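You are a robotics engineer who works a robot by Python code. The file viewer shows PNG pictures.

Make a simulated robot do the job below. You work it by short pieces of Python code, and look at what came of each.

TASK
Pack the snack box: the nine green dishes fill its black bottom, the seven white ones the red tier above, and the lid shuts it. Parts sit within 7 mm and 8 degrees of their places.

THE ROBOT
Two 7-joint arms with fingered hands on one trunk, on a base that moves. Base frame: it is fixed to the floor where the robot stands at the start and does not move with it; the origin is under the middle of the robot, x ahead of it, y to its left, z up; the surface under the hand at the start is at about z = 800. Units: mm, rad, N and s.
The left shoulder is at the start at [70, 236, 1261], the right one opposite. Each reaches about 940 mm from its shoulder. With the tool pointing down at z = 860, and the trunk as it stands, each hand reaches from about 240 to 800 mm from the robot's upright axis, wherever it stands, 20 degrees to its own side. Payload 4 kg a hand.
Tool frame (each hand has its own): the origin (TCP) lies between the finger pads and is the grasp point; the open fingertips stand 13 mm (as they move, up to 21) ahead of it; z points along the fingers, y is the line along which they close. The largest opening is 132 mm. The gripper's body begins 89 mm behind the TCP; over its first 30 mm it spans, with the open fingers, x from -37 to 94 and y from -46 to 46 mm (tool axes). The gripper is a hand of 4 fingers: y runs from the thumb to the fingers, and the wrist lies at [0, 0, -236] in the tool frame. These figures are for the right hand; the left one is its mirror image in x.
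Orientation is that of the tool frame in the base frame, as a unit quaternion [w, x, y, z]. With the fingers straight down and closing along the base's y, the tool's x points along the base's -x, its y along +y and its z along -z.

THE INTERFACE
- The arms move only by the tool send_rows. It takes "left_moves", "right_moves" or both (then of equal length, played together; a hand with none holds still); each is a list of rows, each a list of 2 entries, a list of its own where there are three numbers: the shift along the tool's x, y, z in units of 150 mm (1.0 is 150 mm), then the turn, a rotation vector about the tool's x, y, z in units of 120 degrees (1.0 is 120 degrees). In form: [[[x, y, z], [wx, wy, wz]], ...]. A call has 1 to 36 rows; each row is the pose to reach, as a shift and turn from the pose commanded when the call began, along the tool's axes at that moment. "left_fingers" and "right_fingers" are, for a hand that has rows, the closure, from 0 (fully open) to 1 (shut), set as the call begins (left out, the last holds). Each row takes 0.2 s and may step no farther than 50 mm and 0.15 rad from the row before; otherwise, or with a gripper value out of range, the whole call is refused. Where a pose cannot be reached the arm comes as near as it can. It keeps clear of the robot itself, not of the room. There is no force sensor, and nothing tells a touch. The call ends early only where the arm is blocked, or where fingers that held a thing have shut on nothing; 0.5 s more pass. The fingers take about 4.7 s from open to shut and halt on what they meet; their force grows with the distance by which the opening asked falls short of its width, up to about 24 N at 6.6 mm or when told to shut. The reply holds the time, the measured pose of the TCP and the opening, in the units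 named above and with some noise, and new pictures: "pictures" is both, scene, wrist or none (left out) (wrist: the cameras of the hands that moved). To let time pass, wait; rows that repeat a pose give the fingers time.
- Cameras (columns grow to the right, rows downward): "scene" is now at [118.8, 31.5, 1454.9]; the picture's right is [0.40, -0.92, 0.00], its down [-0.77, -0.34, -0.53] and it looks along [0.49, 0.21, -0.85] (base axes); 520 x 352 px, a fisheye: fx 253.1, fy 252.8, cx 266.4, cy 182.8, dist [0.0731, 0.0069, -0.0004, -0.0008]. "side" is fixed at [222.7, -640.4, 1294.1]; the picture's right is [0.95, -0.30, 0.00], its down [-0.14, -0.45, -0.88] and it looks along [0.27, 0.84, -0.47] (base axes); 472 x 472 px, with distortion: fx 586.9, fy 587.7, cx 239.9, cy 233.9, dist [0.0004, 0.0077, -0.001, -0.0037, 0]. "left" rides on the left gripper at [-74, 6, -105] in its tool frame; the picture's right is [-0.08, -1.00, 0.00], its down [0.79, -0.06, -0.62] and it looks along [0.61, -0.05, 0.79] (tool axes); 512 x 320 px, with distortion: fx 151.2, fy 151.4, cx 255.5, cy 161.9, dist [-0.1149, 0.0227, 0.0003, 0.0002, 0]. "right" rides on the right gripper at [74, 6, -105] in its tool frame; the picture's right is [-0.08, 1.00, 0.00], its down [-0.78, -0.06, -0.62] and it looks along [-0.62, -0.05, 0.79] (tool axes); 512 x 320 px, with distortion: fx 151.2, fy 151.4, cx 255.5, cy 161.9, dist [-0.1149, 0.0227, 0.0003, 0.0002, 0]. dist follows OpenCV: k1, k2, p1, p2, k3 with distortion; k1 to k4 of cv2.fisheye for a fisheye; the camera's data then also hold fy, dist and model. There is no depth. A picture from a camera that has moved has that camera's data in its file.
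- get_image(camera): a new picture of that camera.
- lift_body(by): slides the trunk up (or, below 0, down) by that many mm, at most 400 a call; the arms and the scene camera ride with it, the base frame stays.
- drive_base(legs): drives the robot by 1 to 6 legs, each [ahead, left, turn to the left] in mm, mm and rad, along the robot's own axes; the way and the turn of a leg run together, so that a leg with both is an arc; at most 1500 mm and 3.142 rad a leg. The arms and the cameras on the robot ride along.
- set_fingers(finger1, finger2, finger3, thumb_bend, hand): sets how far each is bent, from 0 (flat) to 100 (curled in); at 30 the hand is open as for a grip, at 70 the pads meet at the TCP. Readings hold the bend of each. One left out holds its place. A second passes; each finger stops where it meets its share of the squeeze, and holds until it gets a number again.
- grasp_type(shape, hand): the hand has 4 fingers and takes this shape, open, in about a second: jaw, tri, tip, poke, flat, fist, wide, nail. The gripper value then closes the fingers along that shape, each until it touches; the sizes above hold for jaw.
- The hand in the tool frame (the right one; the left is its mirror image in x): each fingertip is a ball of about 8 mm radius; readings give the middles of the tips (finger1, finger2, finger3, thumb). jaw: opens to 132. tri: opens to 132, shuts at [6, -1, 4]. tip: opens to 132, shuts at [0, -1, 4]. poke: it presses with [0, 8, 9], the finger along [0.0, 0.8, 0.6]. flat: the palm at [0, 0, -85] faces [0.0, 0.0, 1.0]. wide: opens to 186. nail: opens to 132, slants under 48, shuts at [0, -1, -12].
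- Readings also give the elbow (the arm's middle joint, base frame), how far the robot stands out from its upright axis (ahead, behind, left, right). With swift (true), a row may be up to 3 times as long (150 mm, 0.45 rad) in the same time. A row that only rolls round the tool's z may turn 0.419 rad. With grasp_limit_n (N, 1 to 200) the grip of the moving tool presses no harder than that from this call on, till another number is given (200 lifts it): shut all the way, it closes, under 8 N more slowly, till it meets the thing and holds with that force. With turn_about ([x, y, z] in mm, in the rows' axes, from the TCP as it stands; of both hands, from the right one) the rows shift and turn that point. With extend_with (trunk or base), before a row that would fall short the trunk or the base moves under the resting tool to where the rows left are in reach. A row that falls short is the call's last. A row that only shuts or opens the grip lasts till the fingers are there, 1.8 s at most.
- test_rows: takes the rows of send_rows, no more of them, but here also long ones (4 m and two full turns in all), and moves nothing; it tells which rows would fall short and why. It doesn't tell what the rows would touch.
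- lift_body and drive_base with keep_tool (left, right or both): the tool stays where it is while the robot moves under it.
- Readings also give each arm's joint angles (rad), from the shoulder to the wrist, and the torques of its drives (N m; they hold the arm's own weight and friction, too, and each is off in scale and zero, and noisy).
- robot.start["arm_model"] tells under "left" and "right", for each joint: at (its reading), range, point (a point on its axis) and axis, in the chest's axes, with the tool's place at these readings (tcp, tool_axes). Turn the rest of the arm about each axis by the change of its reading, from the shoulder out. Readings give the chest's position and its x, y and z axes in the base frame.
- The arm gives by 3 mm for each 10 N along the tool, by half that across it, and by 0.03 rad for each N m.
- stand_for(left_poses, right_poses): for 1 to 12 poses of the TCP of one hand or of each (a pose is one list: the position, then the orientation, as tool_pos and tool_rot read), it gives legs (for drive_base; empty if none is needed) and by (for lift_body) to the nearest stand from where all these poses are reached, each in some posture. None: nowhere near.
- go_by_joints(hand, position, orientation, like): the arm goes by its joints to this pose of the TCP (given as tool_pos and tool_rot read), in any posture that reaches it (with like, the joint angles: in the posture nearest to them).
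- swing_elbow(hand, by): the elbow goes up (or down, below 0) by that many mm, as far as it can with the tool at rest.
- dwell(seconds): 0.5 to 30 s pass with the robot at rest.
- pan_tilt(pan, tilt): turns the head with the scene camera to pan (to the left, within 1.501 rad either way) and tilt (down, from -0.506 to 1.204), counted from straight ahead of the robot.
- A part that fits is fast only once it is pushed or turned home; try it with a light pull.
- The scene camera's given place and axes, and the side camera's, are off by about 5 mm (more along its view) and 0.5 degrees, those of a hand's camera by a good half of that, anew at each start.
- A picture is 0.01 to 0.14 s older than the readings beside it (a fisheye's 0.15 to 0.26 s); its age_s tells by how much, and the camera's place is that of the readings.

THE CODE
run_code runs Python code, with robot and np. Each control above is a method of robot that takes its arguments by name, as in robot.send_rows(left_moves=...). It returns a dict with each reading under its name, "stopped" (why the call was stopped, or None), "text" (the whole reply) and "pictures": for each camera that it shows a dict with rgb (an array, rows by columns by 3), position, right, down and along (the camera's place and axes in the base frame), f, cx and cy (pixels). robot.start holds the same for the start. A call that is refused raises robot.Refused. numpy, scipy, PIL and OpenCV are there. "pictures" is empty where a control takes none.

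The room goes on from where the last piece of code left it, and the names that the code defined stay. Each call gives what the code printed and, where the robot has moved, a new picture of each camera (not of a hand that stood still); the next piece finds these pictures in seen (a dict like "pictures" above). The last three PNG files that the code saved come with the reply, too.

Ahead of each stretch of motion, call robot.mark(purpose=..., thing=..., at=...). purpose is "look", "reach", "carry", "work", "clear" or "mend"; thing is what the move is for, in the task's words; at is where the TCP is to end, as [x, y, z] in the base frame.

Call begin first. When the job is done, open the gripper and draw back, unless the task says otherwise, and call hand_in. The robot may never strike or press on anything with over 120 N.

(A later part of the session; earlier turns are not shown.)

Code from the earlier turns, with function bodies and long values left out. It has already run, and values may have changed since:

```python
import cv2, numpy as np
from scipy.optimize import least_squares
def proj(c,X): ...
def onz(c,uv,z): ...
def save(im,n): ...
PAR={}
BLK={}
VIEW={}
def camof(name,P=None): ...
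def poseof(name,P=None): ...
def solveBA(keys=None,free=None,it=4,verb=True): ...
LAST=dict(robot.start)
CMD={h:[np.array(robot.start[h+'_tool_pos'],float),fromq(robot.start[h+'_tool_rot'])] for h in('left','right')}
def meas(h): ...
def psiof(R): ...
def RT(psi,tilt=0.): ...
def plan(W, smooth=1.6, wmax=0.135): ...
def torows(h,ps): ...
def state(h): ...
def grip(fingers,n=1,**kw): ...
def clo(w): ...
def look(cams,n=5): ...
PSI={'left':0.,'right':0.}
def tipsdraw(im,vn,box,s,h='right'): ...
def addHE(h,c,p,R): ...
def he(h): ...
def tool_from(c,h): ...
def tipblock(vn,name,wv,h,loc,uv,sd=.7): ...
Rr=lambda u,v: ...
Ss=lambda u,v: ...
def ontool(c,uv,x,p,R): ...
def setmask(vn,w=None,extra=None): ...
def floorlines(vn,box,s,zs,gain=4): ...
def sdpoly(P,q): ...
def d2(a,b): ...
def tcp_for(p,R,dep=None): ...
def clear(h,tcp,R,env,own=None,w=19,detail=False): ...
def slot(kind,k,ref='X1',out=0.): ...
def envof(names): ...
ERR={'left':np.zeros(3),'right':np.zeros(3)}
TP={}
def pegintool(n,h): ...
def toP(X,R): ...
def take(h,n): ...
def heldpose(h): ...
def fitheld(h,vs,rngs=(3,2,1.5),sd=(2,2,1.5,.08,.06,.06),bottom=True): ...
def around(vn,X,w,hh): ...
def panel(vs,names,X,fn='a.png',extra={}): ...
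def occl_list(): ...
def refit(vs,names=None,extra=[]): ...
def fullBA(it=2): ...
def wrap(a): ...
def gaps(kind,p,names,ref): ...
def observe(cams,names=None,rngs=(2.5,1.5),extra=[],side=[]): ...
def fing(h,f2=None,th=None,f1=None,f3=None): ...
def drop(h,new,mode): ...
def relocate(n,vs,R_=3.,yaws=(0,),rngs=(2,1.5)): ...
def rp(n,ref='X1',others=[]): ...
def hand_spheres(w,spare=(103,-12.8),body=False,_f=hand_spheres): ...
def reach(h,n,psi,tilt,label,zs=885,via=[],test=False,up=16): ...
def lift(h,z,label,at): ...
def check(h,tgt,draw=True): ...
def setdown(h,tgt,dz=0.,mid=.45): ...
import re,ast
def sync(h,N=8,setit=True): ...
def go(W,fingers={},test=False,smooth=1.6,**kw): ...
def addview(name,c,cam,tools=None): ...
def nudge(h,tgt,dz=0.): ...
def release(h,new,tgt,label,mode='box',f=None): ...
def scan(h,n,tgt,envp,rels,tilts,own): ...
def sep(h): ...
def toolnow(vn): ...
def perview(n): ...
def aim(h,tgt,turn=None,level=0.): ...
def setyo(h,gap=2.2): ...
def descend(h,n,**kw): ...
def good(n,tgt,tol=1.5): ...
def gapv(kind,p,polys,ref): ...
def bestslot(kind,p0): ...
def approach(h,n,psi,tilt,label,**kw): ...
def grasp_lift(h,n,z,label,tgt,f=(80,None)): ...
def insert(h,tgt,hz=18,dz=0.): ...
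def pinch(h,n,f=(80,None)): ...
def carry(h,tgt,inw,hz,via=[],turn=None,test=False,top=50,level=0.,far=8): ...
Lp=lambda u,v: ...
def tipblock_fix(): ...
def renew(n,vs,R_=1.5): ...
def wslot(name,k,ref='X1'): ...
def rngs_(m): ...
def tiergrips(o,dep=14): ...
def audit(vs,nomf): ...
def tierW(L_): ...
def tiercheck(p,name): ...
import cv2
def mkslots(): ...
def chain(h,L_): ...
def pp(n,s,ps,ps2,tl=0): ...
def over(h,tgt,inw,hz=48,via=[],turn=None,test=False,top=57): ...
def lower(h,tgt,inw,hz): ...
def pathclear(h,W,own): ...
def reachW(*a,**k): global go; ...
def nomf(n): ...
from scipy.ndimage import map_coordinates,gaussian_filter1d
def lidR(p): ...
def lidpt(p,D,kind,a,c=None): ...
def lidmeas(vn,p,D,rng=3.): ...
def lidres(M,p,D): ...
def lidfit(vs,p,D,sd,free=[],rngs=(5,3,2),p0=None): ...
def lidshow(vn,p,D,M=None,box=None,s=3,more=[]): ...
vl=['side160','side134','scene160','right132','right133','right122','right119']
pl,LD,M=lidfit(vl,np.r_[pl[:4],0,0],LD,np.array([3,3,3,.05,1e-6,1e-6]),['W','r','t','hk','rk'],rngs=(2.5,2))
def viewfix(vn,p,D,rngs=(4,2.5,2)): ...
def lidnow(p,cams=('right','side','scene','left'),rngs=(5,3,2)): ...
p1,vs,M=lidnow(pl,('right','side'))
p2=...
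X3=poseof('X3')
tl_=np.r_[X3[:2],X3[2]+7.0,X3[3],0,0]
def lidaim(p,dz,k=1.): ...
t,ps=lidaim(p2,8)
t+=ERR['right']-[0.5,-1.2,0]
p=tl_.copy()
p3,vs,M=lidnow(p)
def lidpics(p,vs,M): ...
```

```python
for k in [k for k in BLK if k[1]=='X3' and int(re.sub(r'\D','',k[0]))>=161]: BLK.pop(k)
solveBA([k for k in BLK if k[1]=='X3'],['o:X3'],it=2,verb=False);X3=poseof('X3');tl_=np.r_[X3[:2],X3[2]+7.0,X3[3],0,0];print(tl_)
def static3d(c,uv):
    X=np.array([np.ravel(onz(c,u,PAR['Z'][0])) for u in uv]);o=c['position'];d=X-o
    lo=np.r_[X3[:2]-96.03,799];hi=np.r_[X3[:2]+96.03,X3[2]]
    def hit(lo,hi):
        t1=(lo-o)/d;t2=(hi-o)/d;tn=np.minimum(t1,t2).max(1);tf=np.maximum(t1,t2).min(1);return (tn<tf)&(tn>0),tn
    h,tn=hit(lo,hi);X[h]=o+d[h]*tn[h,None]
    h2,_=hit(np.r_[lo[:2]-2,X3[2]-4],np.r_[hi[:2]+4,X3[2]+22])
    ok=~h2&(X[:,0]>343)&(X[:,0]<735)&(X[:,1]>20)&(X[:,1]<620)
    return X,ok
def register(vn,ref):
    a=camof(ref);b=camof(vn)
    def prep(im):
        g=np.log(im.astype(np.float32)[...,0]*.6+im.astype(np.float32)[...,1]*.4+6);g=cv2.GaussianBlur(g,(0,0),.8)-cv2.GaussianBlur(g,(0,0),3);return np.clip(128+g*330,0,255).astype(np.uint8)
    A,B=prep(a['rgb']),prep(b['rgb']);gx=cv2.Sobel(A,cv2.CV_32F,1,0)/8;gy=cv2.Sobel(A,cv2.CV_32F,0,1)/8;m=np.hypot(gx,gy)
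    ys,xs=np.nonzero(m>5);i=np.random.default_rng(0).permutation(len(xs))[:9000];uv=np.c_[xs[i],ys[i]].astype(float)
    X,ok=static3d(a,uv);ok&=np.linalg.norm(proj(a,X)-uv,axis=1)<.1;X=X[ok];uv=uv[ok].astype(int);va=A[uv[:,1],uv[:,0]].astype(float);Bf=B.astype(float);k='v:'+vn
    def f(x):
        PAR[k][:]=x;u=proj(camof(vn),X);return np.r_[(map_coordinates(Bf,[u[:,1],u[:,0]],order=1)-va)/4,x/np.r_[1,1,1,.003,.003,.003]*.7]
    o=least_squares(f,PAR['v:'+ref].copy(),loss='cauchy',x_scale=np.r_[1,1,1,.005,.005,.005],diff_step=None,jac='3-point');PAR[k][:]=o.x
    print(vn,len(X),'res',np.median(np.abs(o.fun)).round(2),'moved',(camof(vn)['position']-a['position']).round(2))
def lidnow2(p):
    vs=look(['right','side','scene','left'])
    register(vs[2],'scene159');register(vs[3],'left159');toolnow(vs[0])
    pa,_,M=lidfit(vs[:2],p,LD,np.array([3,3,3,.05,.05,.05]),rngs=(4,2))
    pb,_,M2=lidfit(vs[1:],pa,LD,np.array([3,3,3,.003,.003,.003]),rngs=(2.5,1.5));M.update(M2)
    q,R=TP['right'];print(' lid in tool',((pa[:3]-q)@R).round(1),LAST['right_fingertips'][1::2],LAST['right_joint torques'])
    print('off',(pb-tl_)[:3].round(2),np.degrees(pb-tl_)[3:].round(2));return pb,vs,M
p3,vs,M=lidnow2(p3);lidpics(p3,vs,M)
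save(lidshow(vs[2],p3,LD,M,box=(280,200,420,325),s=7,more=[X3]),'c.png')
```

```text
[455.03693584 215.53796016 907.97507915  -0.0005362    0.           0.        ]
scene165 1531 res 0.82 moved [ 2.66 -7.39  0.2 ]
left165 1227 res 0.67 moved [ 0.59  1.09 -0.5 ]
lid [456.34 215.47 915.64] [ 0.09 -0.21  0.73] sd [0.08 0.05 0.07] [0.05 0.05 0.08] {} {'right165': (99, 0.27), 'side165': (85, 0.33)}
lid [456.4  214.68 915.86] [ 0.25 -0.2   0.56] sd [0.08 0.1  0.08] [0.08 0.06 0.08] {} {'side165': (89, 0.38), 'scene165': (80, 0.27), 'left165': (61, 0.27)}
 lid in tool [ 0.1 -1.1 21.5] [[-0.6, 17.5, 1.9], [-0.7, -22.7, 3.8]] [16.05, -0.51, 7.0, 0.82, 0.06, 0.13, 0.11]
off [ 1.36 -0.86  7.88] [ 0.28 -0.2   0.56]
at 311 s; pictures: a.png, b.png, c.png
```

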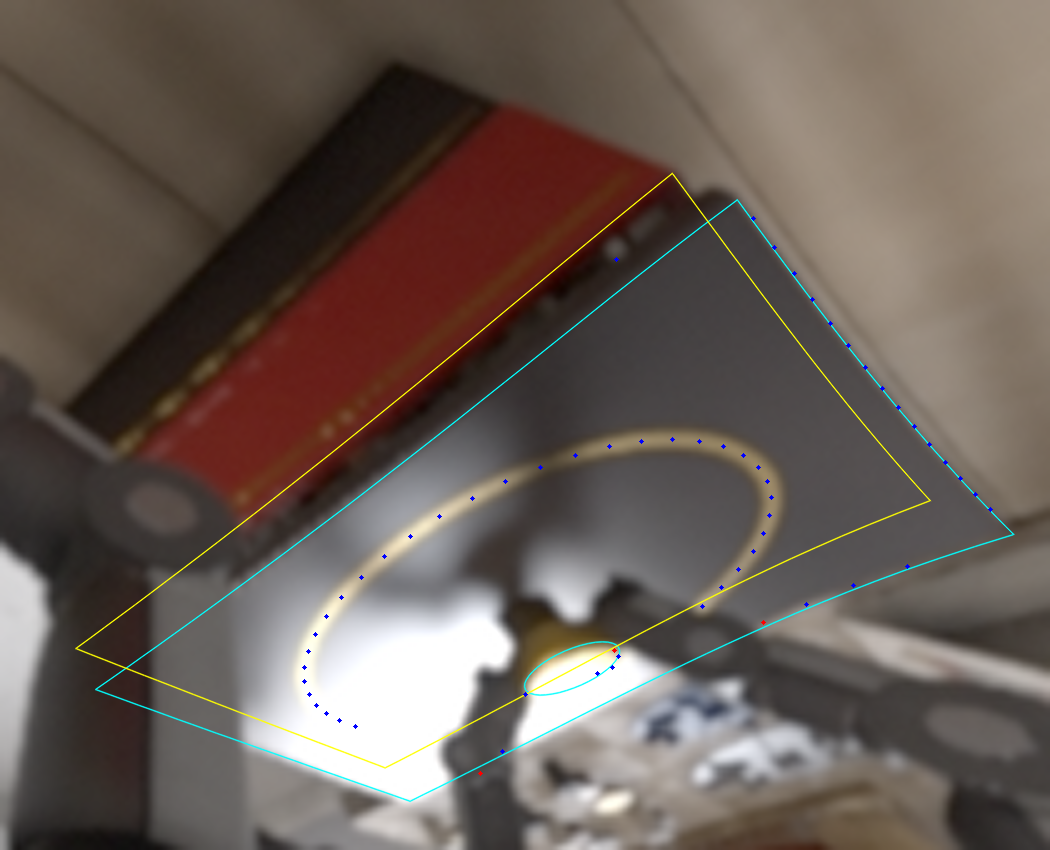

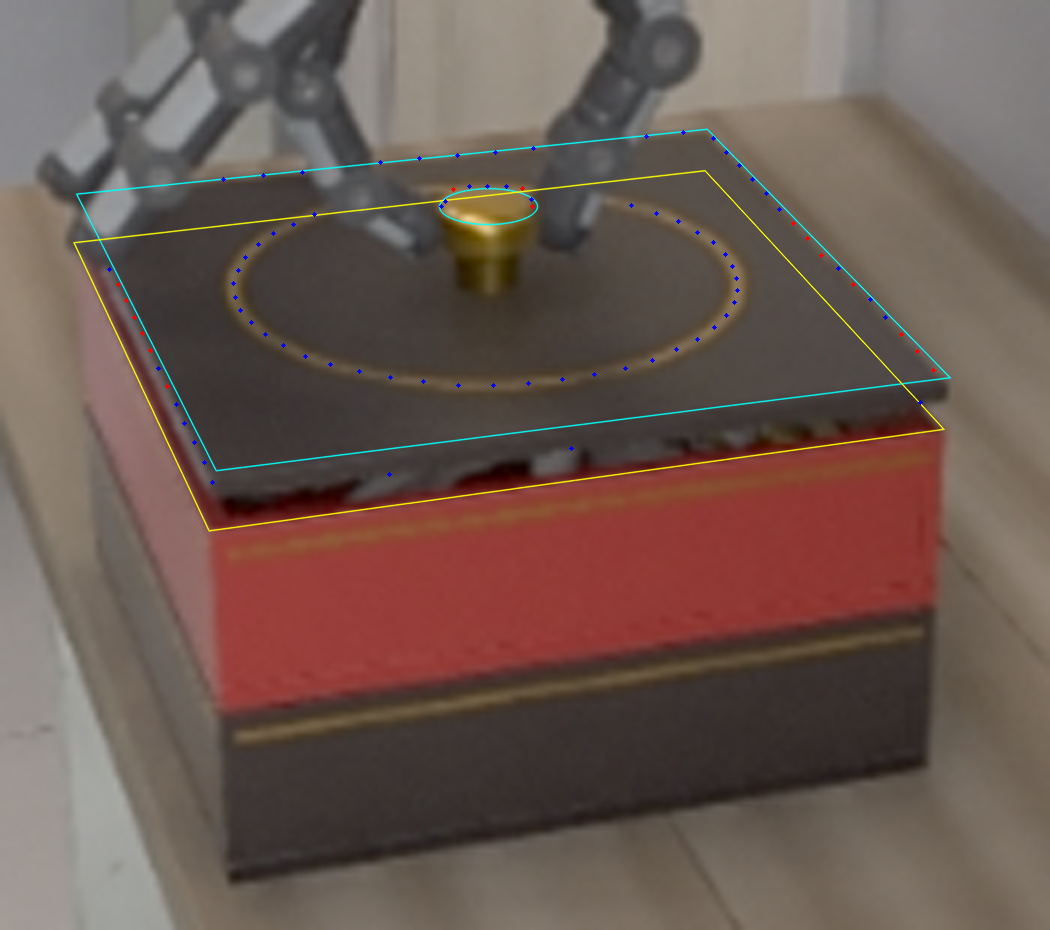

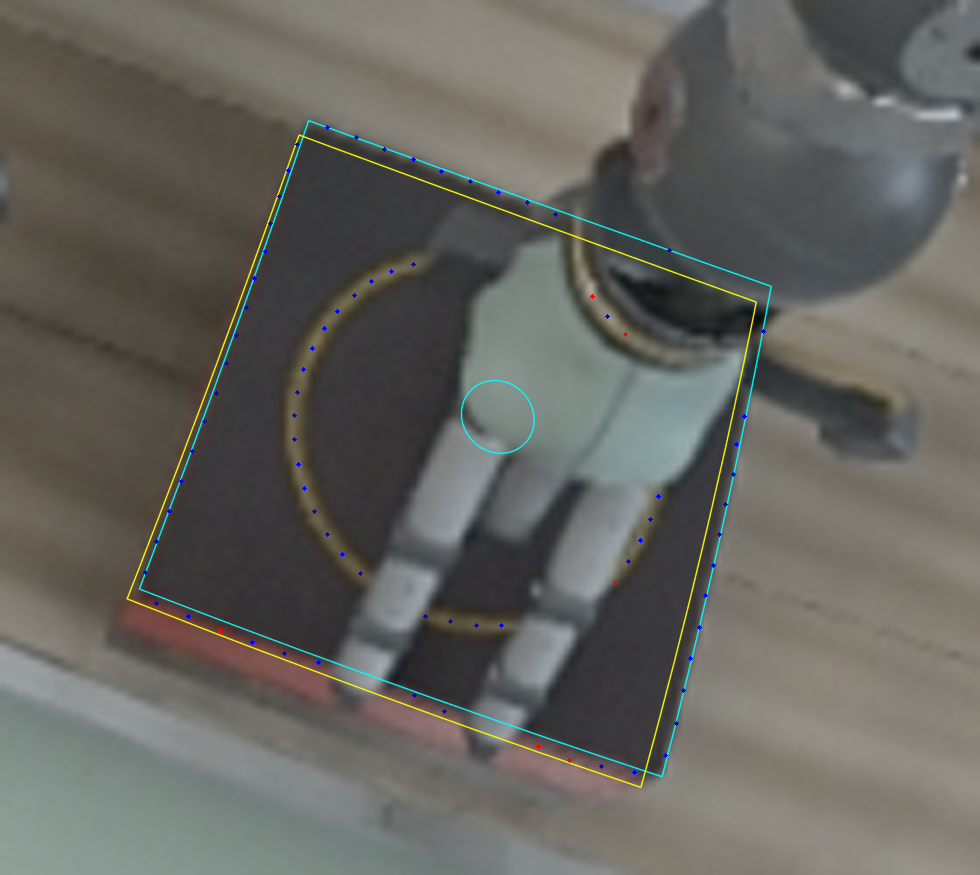

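```python
c=CMD['right'][0]+[-1.1,0.2,0];ps=PSI['right']-0.1
go({'right':[(c+[0,0,-3.3],ps,0,2)]},smooth=1)
p=p3.copy();p[:3]+=[-1.1,0.2,-3.3]
p4,vs,M=lidnow2(p);lidpics(p4,vs,M)
```

```text
right t 311.8 pos [452.4 217.2 934. ] err [ 0.1  0.1 -0.1] rot err [-0.16  0.16  0.32] grip 115.1 q [ 1.65  0.46 -1.97  2.27 -1.25 -0.18  0.2 ] stopped None
scene166 1531 res 0.76 moved [ 1.63 -5.52 -0.11]
left166 1227 res 0.68 moved [ 0.68  1.2  -0.53]
lid [454.   216.11 913.56] [ 0.05 -0.18  0.87] sd [0.08 0.05 0.07] [0.04 0.07 0.08] {} {'right166': (99, 0.24), 'side166': (90, 0.48)}
lid [454.74 214.57 913.23] [ 0.19 -0.52  0.7 ] sd [0.07 0.11 0.09] [0.06 0.07 0.1 ] {} {'side166': (87, 0.37), 'scene166': (79, 0.2), 'left166': (58, 0.22)}
 lid in tool [ 0.1 -1.4 21.8] [[-0.6, 17.5, 1.9], [-0.7, -22.7, 3.8]] [16.88, -1.24, 6.62, 1.54, -0.06, 0.07, 0.18]
off [-0.3  -0.97  5.25] [ 0.22 -0.52  0.7 ]
at 312 s; pictures: scene, side, a.png, b.png
```

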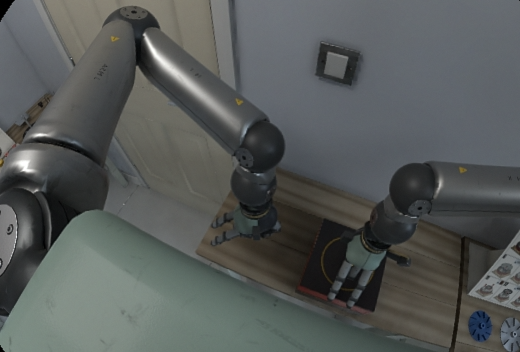

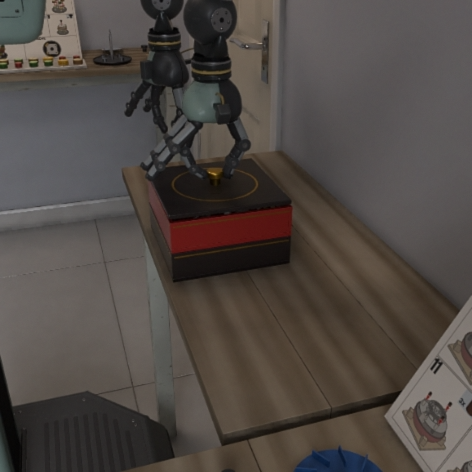

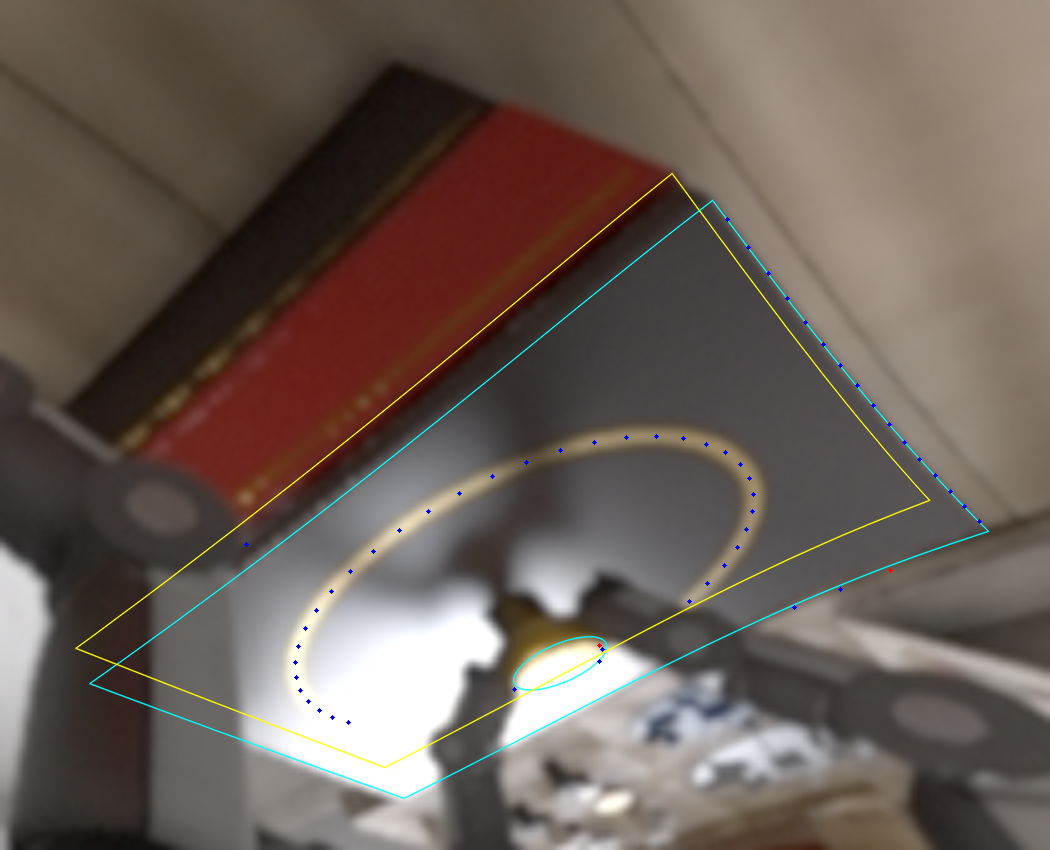

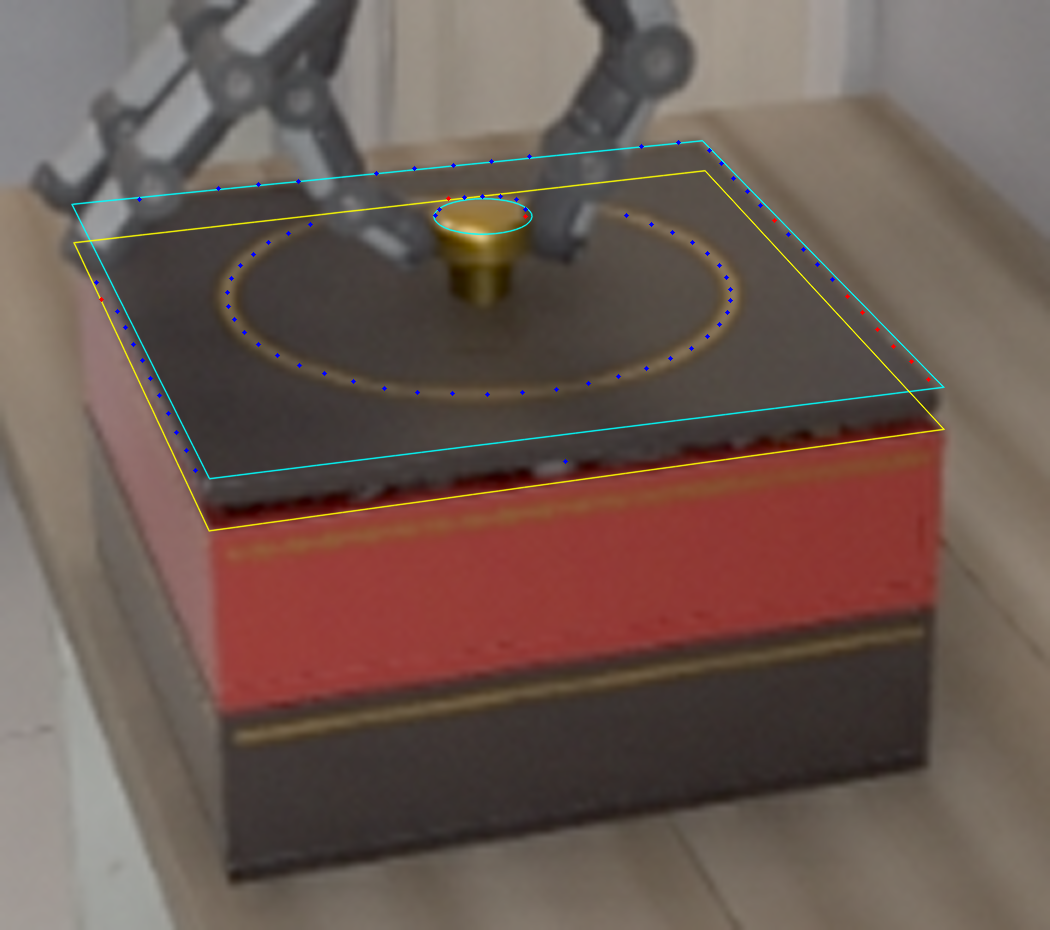

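```python
c=CMD['right'][0]+[0.5,0.2,0]
go({'right':[(c+[0,0,-1.5],ps,0,2),(c+[0,0,-7.6],ps,0,2)]},smooth=1)
p=tl_.copy();p[2]+=.5
p5,vs,M=lidnow2(p);lidpics(p5,vs,M)
```

```text
right t 313.1 pos [453.  217.1 928.7] err [ 0.2 -0.2  2.2] rot err [-0.08  0.08  0.32] grip 114.9 q [ 1.63  0.46 -1.98  2.26 -1.24 -0.2   0.18] stopped None
scene167 1531 res 0.73 moved [-1.19 -3.31 -1.83]
left167 1227 res 0.67 moved [ 0.4   0.61 -0.39]
lid [455.07 215.41 907.83] [ 0.09 -0.04  0.32] sd [0.06 0.04 0.07] [0.05 0.06 0.07] {} {'right167': (99, 0.22), 'side167': (102, 0.27)}
lid [455.24 215.12 908.05] [ 0.34 -0.09  0.17] sd [0.1  0.1  0.06] [0.09 0.05 0.07] {} {'side167': (103, 0.27), 'scene167': (82, 0.26), 'left167': (70, 0.33)}
 lid in tool [ 0.2 -1.2 20.1] [[-0.6, 17.5, 1.9], [-0.7, -22.7, 3.8]] [15.51, -1.88, 6.05, 1.4, 0.35, 0.37, 0.17]
off [ 0.21 -0.41  0.07] [ 0.37 -0.09  0.17]
at 313 s; pictures: scene, right, side, a.png, b.png
```

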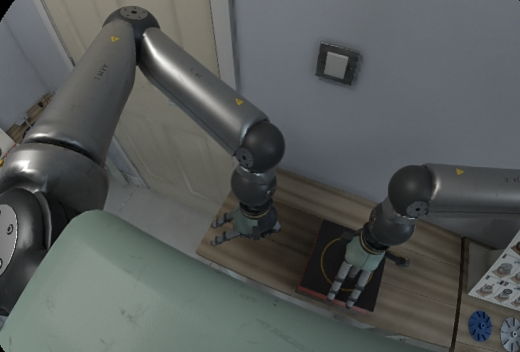

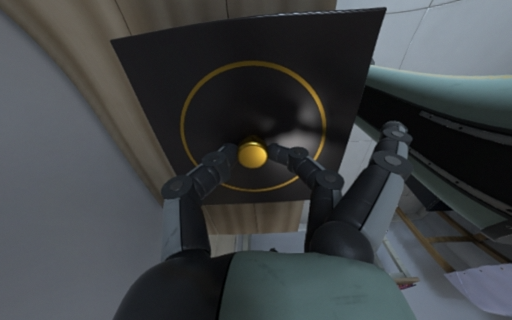

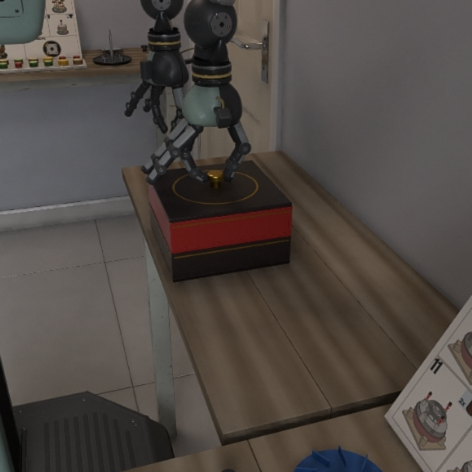

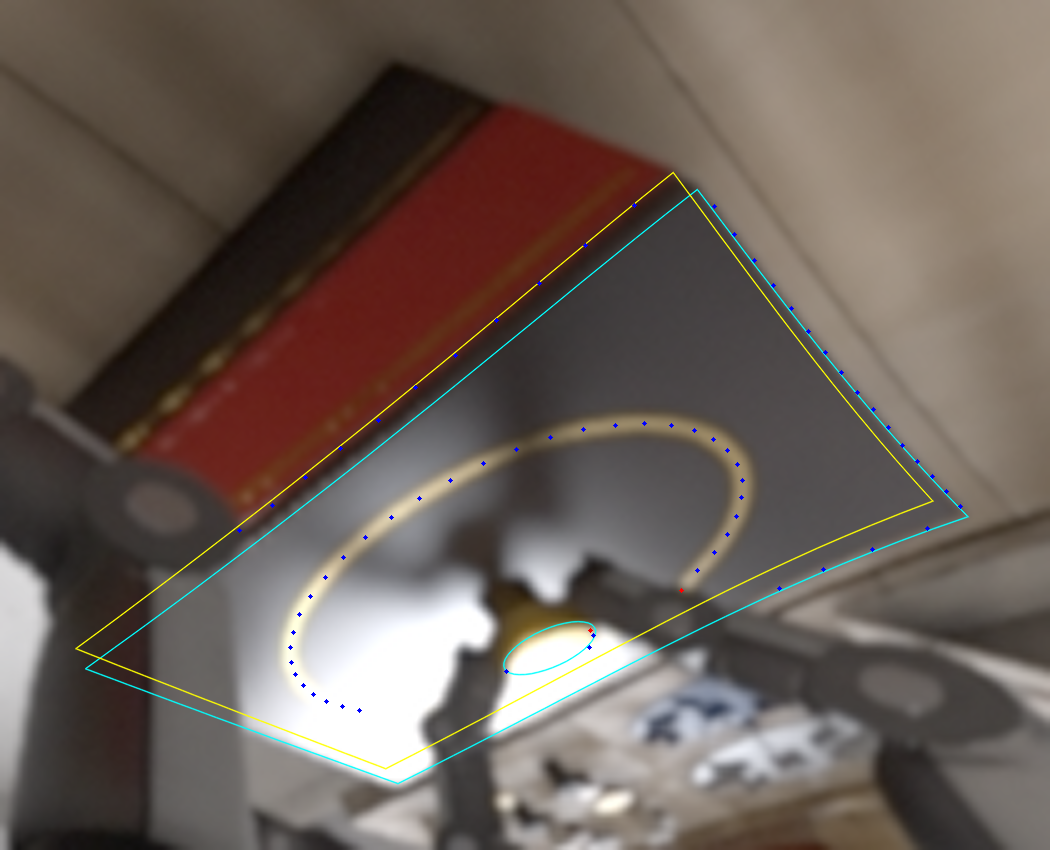

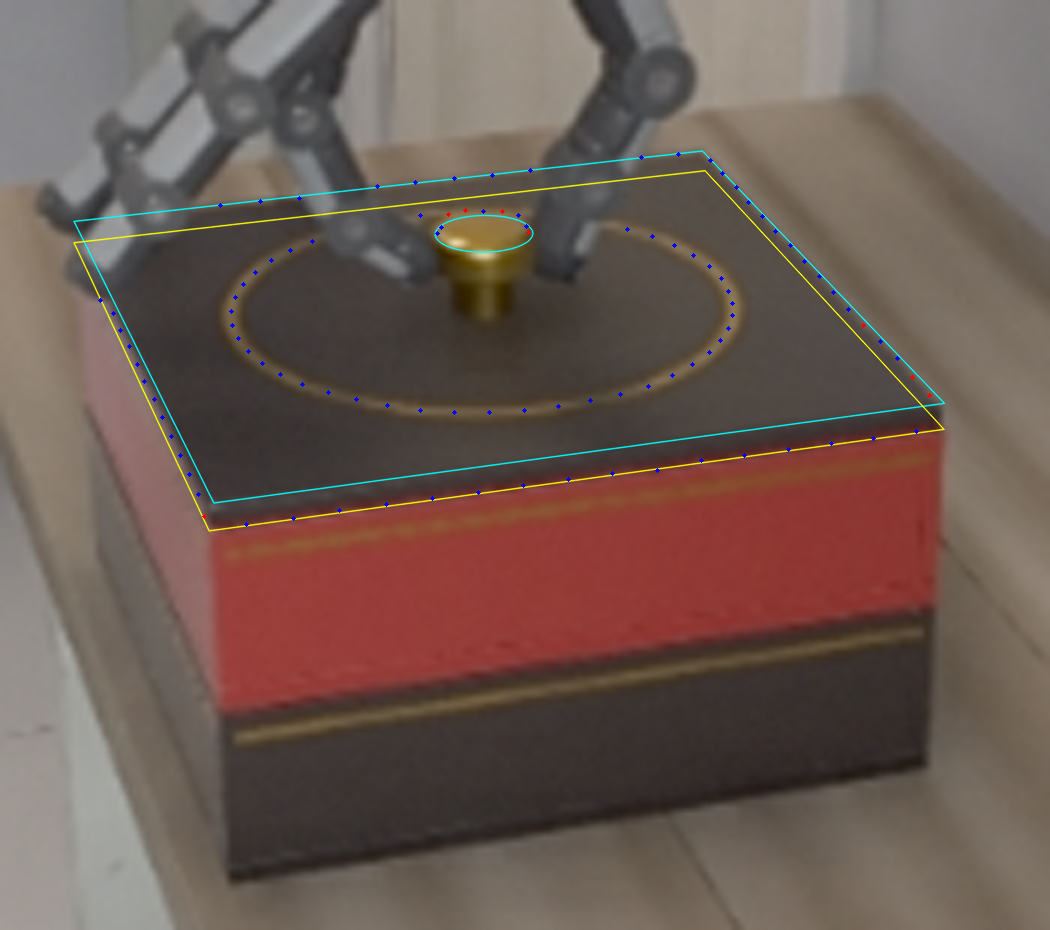

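```python
robot.mark(purpose='clear',thing='lid',at=[505,10,985])
fing('right',55,56);print(sep('right'))
c=CMD['right'][0];cl=CMD['left'][0]
W_={'right':[(c+[0,0,40],PSI['right'],0,13),(np.array([505,10,985.]),PSI['right'],0,32)],
    'left':[(cl+[2,6,6],PSI['left'],0,13),(cl+[15,45,35],PSI['left'],0,32)]}
if sep('right')>52 and go(W_,test=True):
    go(W_,{'right':0.0,'left':0.0})
    vs=look(['right','side','scene','left']);register(vs[2],'scene159')
    pf,_,M=lidfit(vs[1:3],p5,LD,np.array([3,3,3,.05,.05,.05]),rngs=(3,1.5));print('off',(pf-tl_)[:3].round(2),np.degrees(pf-tl_)[3:].round(2))
    a=robot.start['pictures']['side']['rgb'];b=camof(vs[1])['rgb']
    save(cv2.resize(np.hstack([a,np.clip(b,0,255).astype(np.uint8)]),None,fx=2,fy=2,interpolation=cv2.INTER_CUBIC),'a.png')
    save(lidshow(vs[1],pf,LD,None,box=(135,145,310,290),s=6),'b.png')
```

```text
fingers [0.0, 55.0, 0.0, 55.0] [[22.9, 103.8, -13.3], [0.0, 32.5, 4.2], [-23.4, 103.9, -13.1], [-0.2, -33.9, 3.7]] pos [452.7, 217.7, 927.2] None
66.4
12 rows every row is in reach
right t 317.0 pos [507.5  10.7 986.4] err [2.5 0.7 1.4] rot err [-0.16  0.16  0.32] grip 132.1 q [ 1.94  1.1  -2.13  2.23 -1.29 -0.01 -0.49] stopped None
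left t 317.0 pos [447.2 501.5 969.5] err [ 2.2  1.5 -0.5] rot err [ 0.03 -0.11 -0.05] grip 132.0 q [ 1.84  0.71 -2.08  2.44 -1.2  -0.12 -1.01] stopped None
scene168 1531 res 1.66 moved [10.25  0.38  6.92]
lid [456.21 214.5  908.46] [ 0.05 -0.03 -0.14] sd [0.12 0.12 0.11] [0.11 0.06 0.11] {} {'side168': (90, 0.29), 'scene168': (121, 0.21)}
off [ 1.17 -1.04  0.48] [ 0.08 -0.03 -0.14]
at 317 s; pictures: scene, right, left, side, a.png, b.png
```

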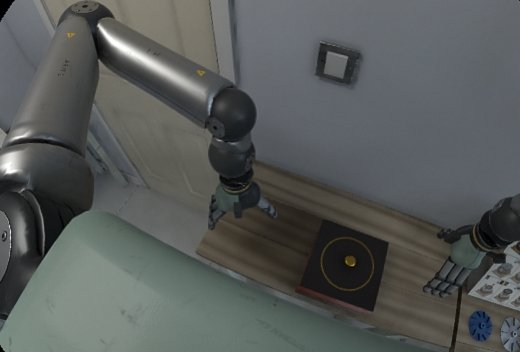

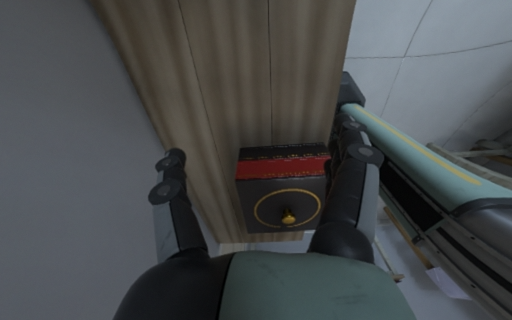

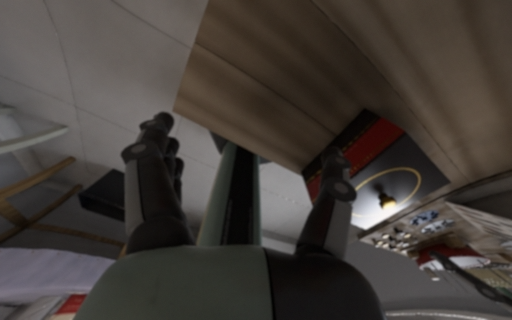

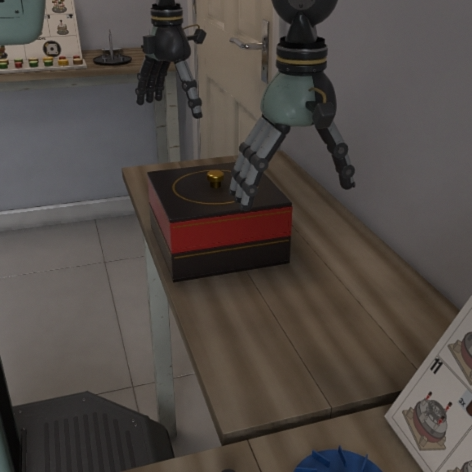

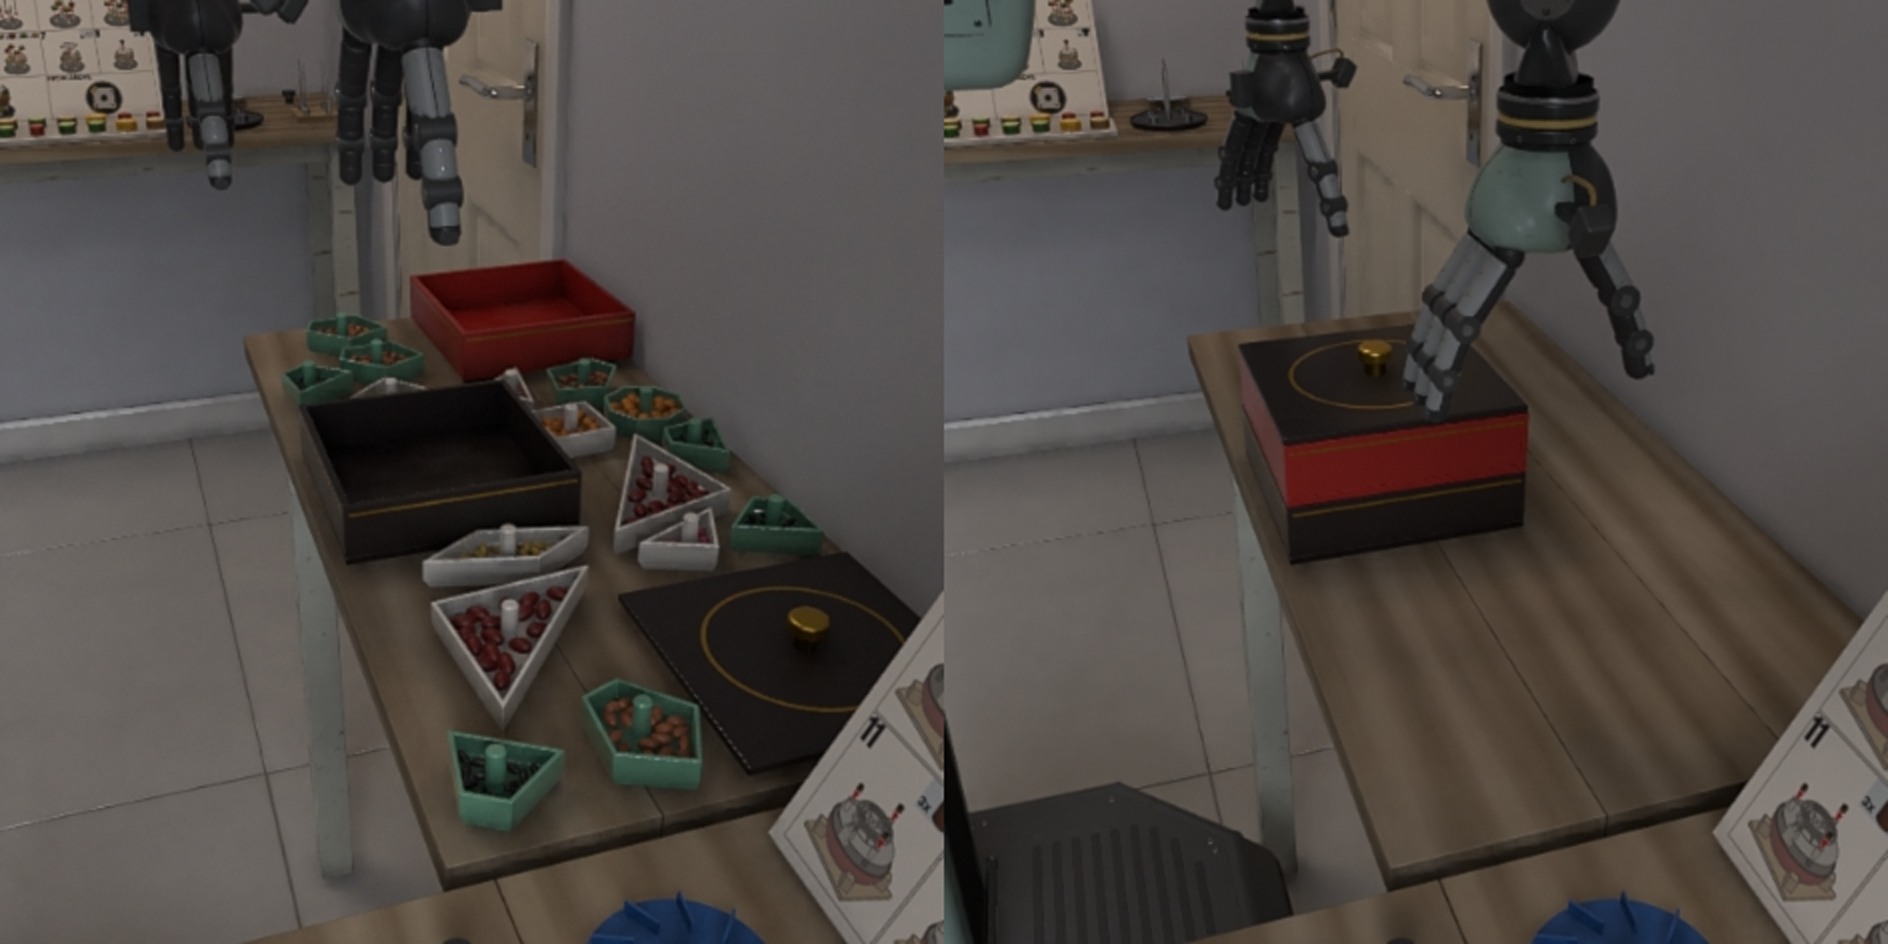

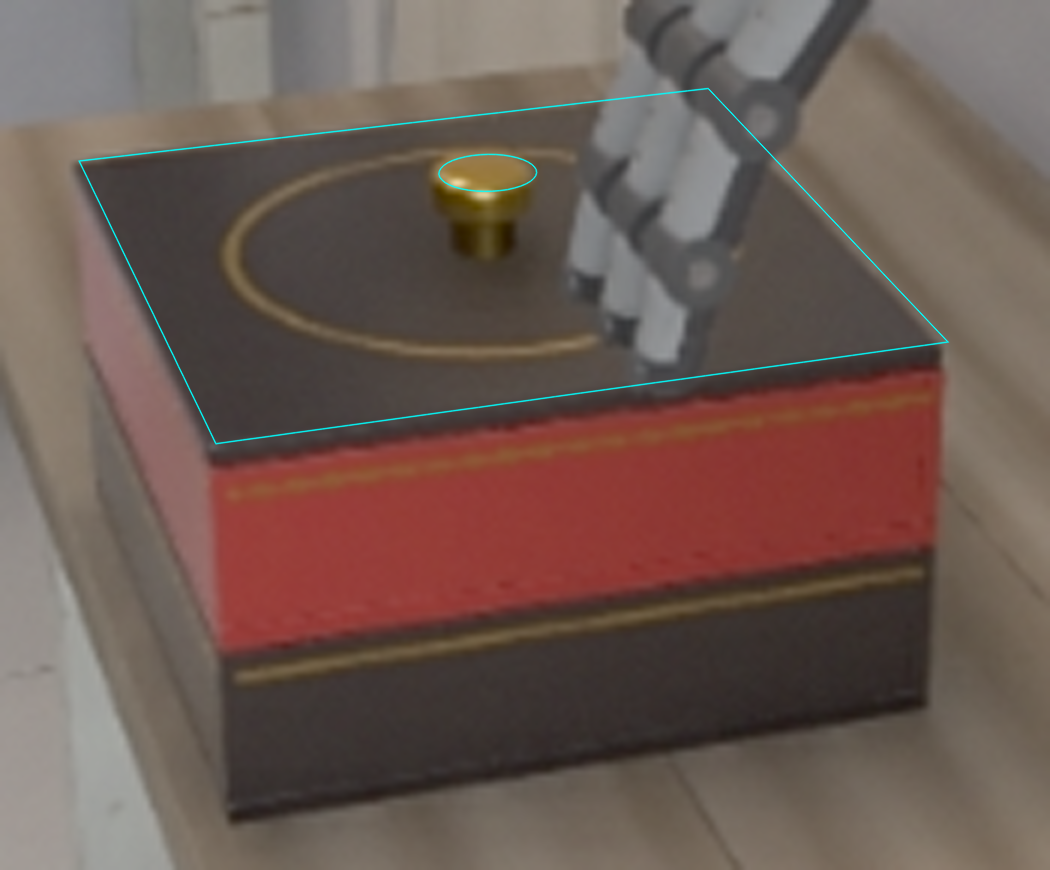

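Request:
hand_in()

```text
Handed in.
```

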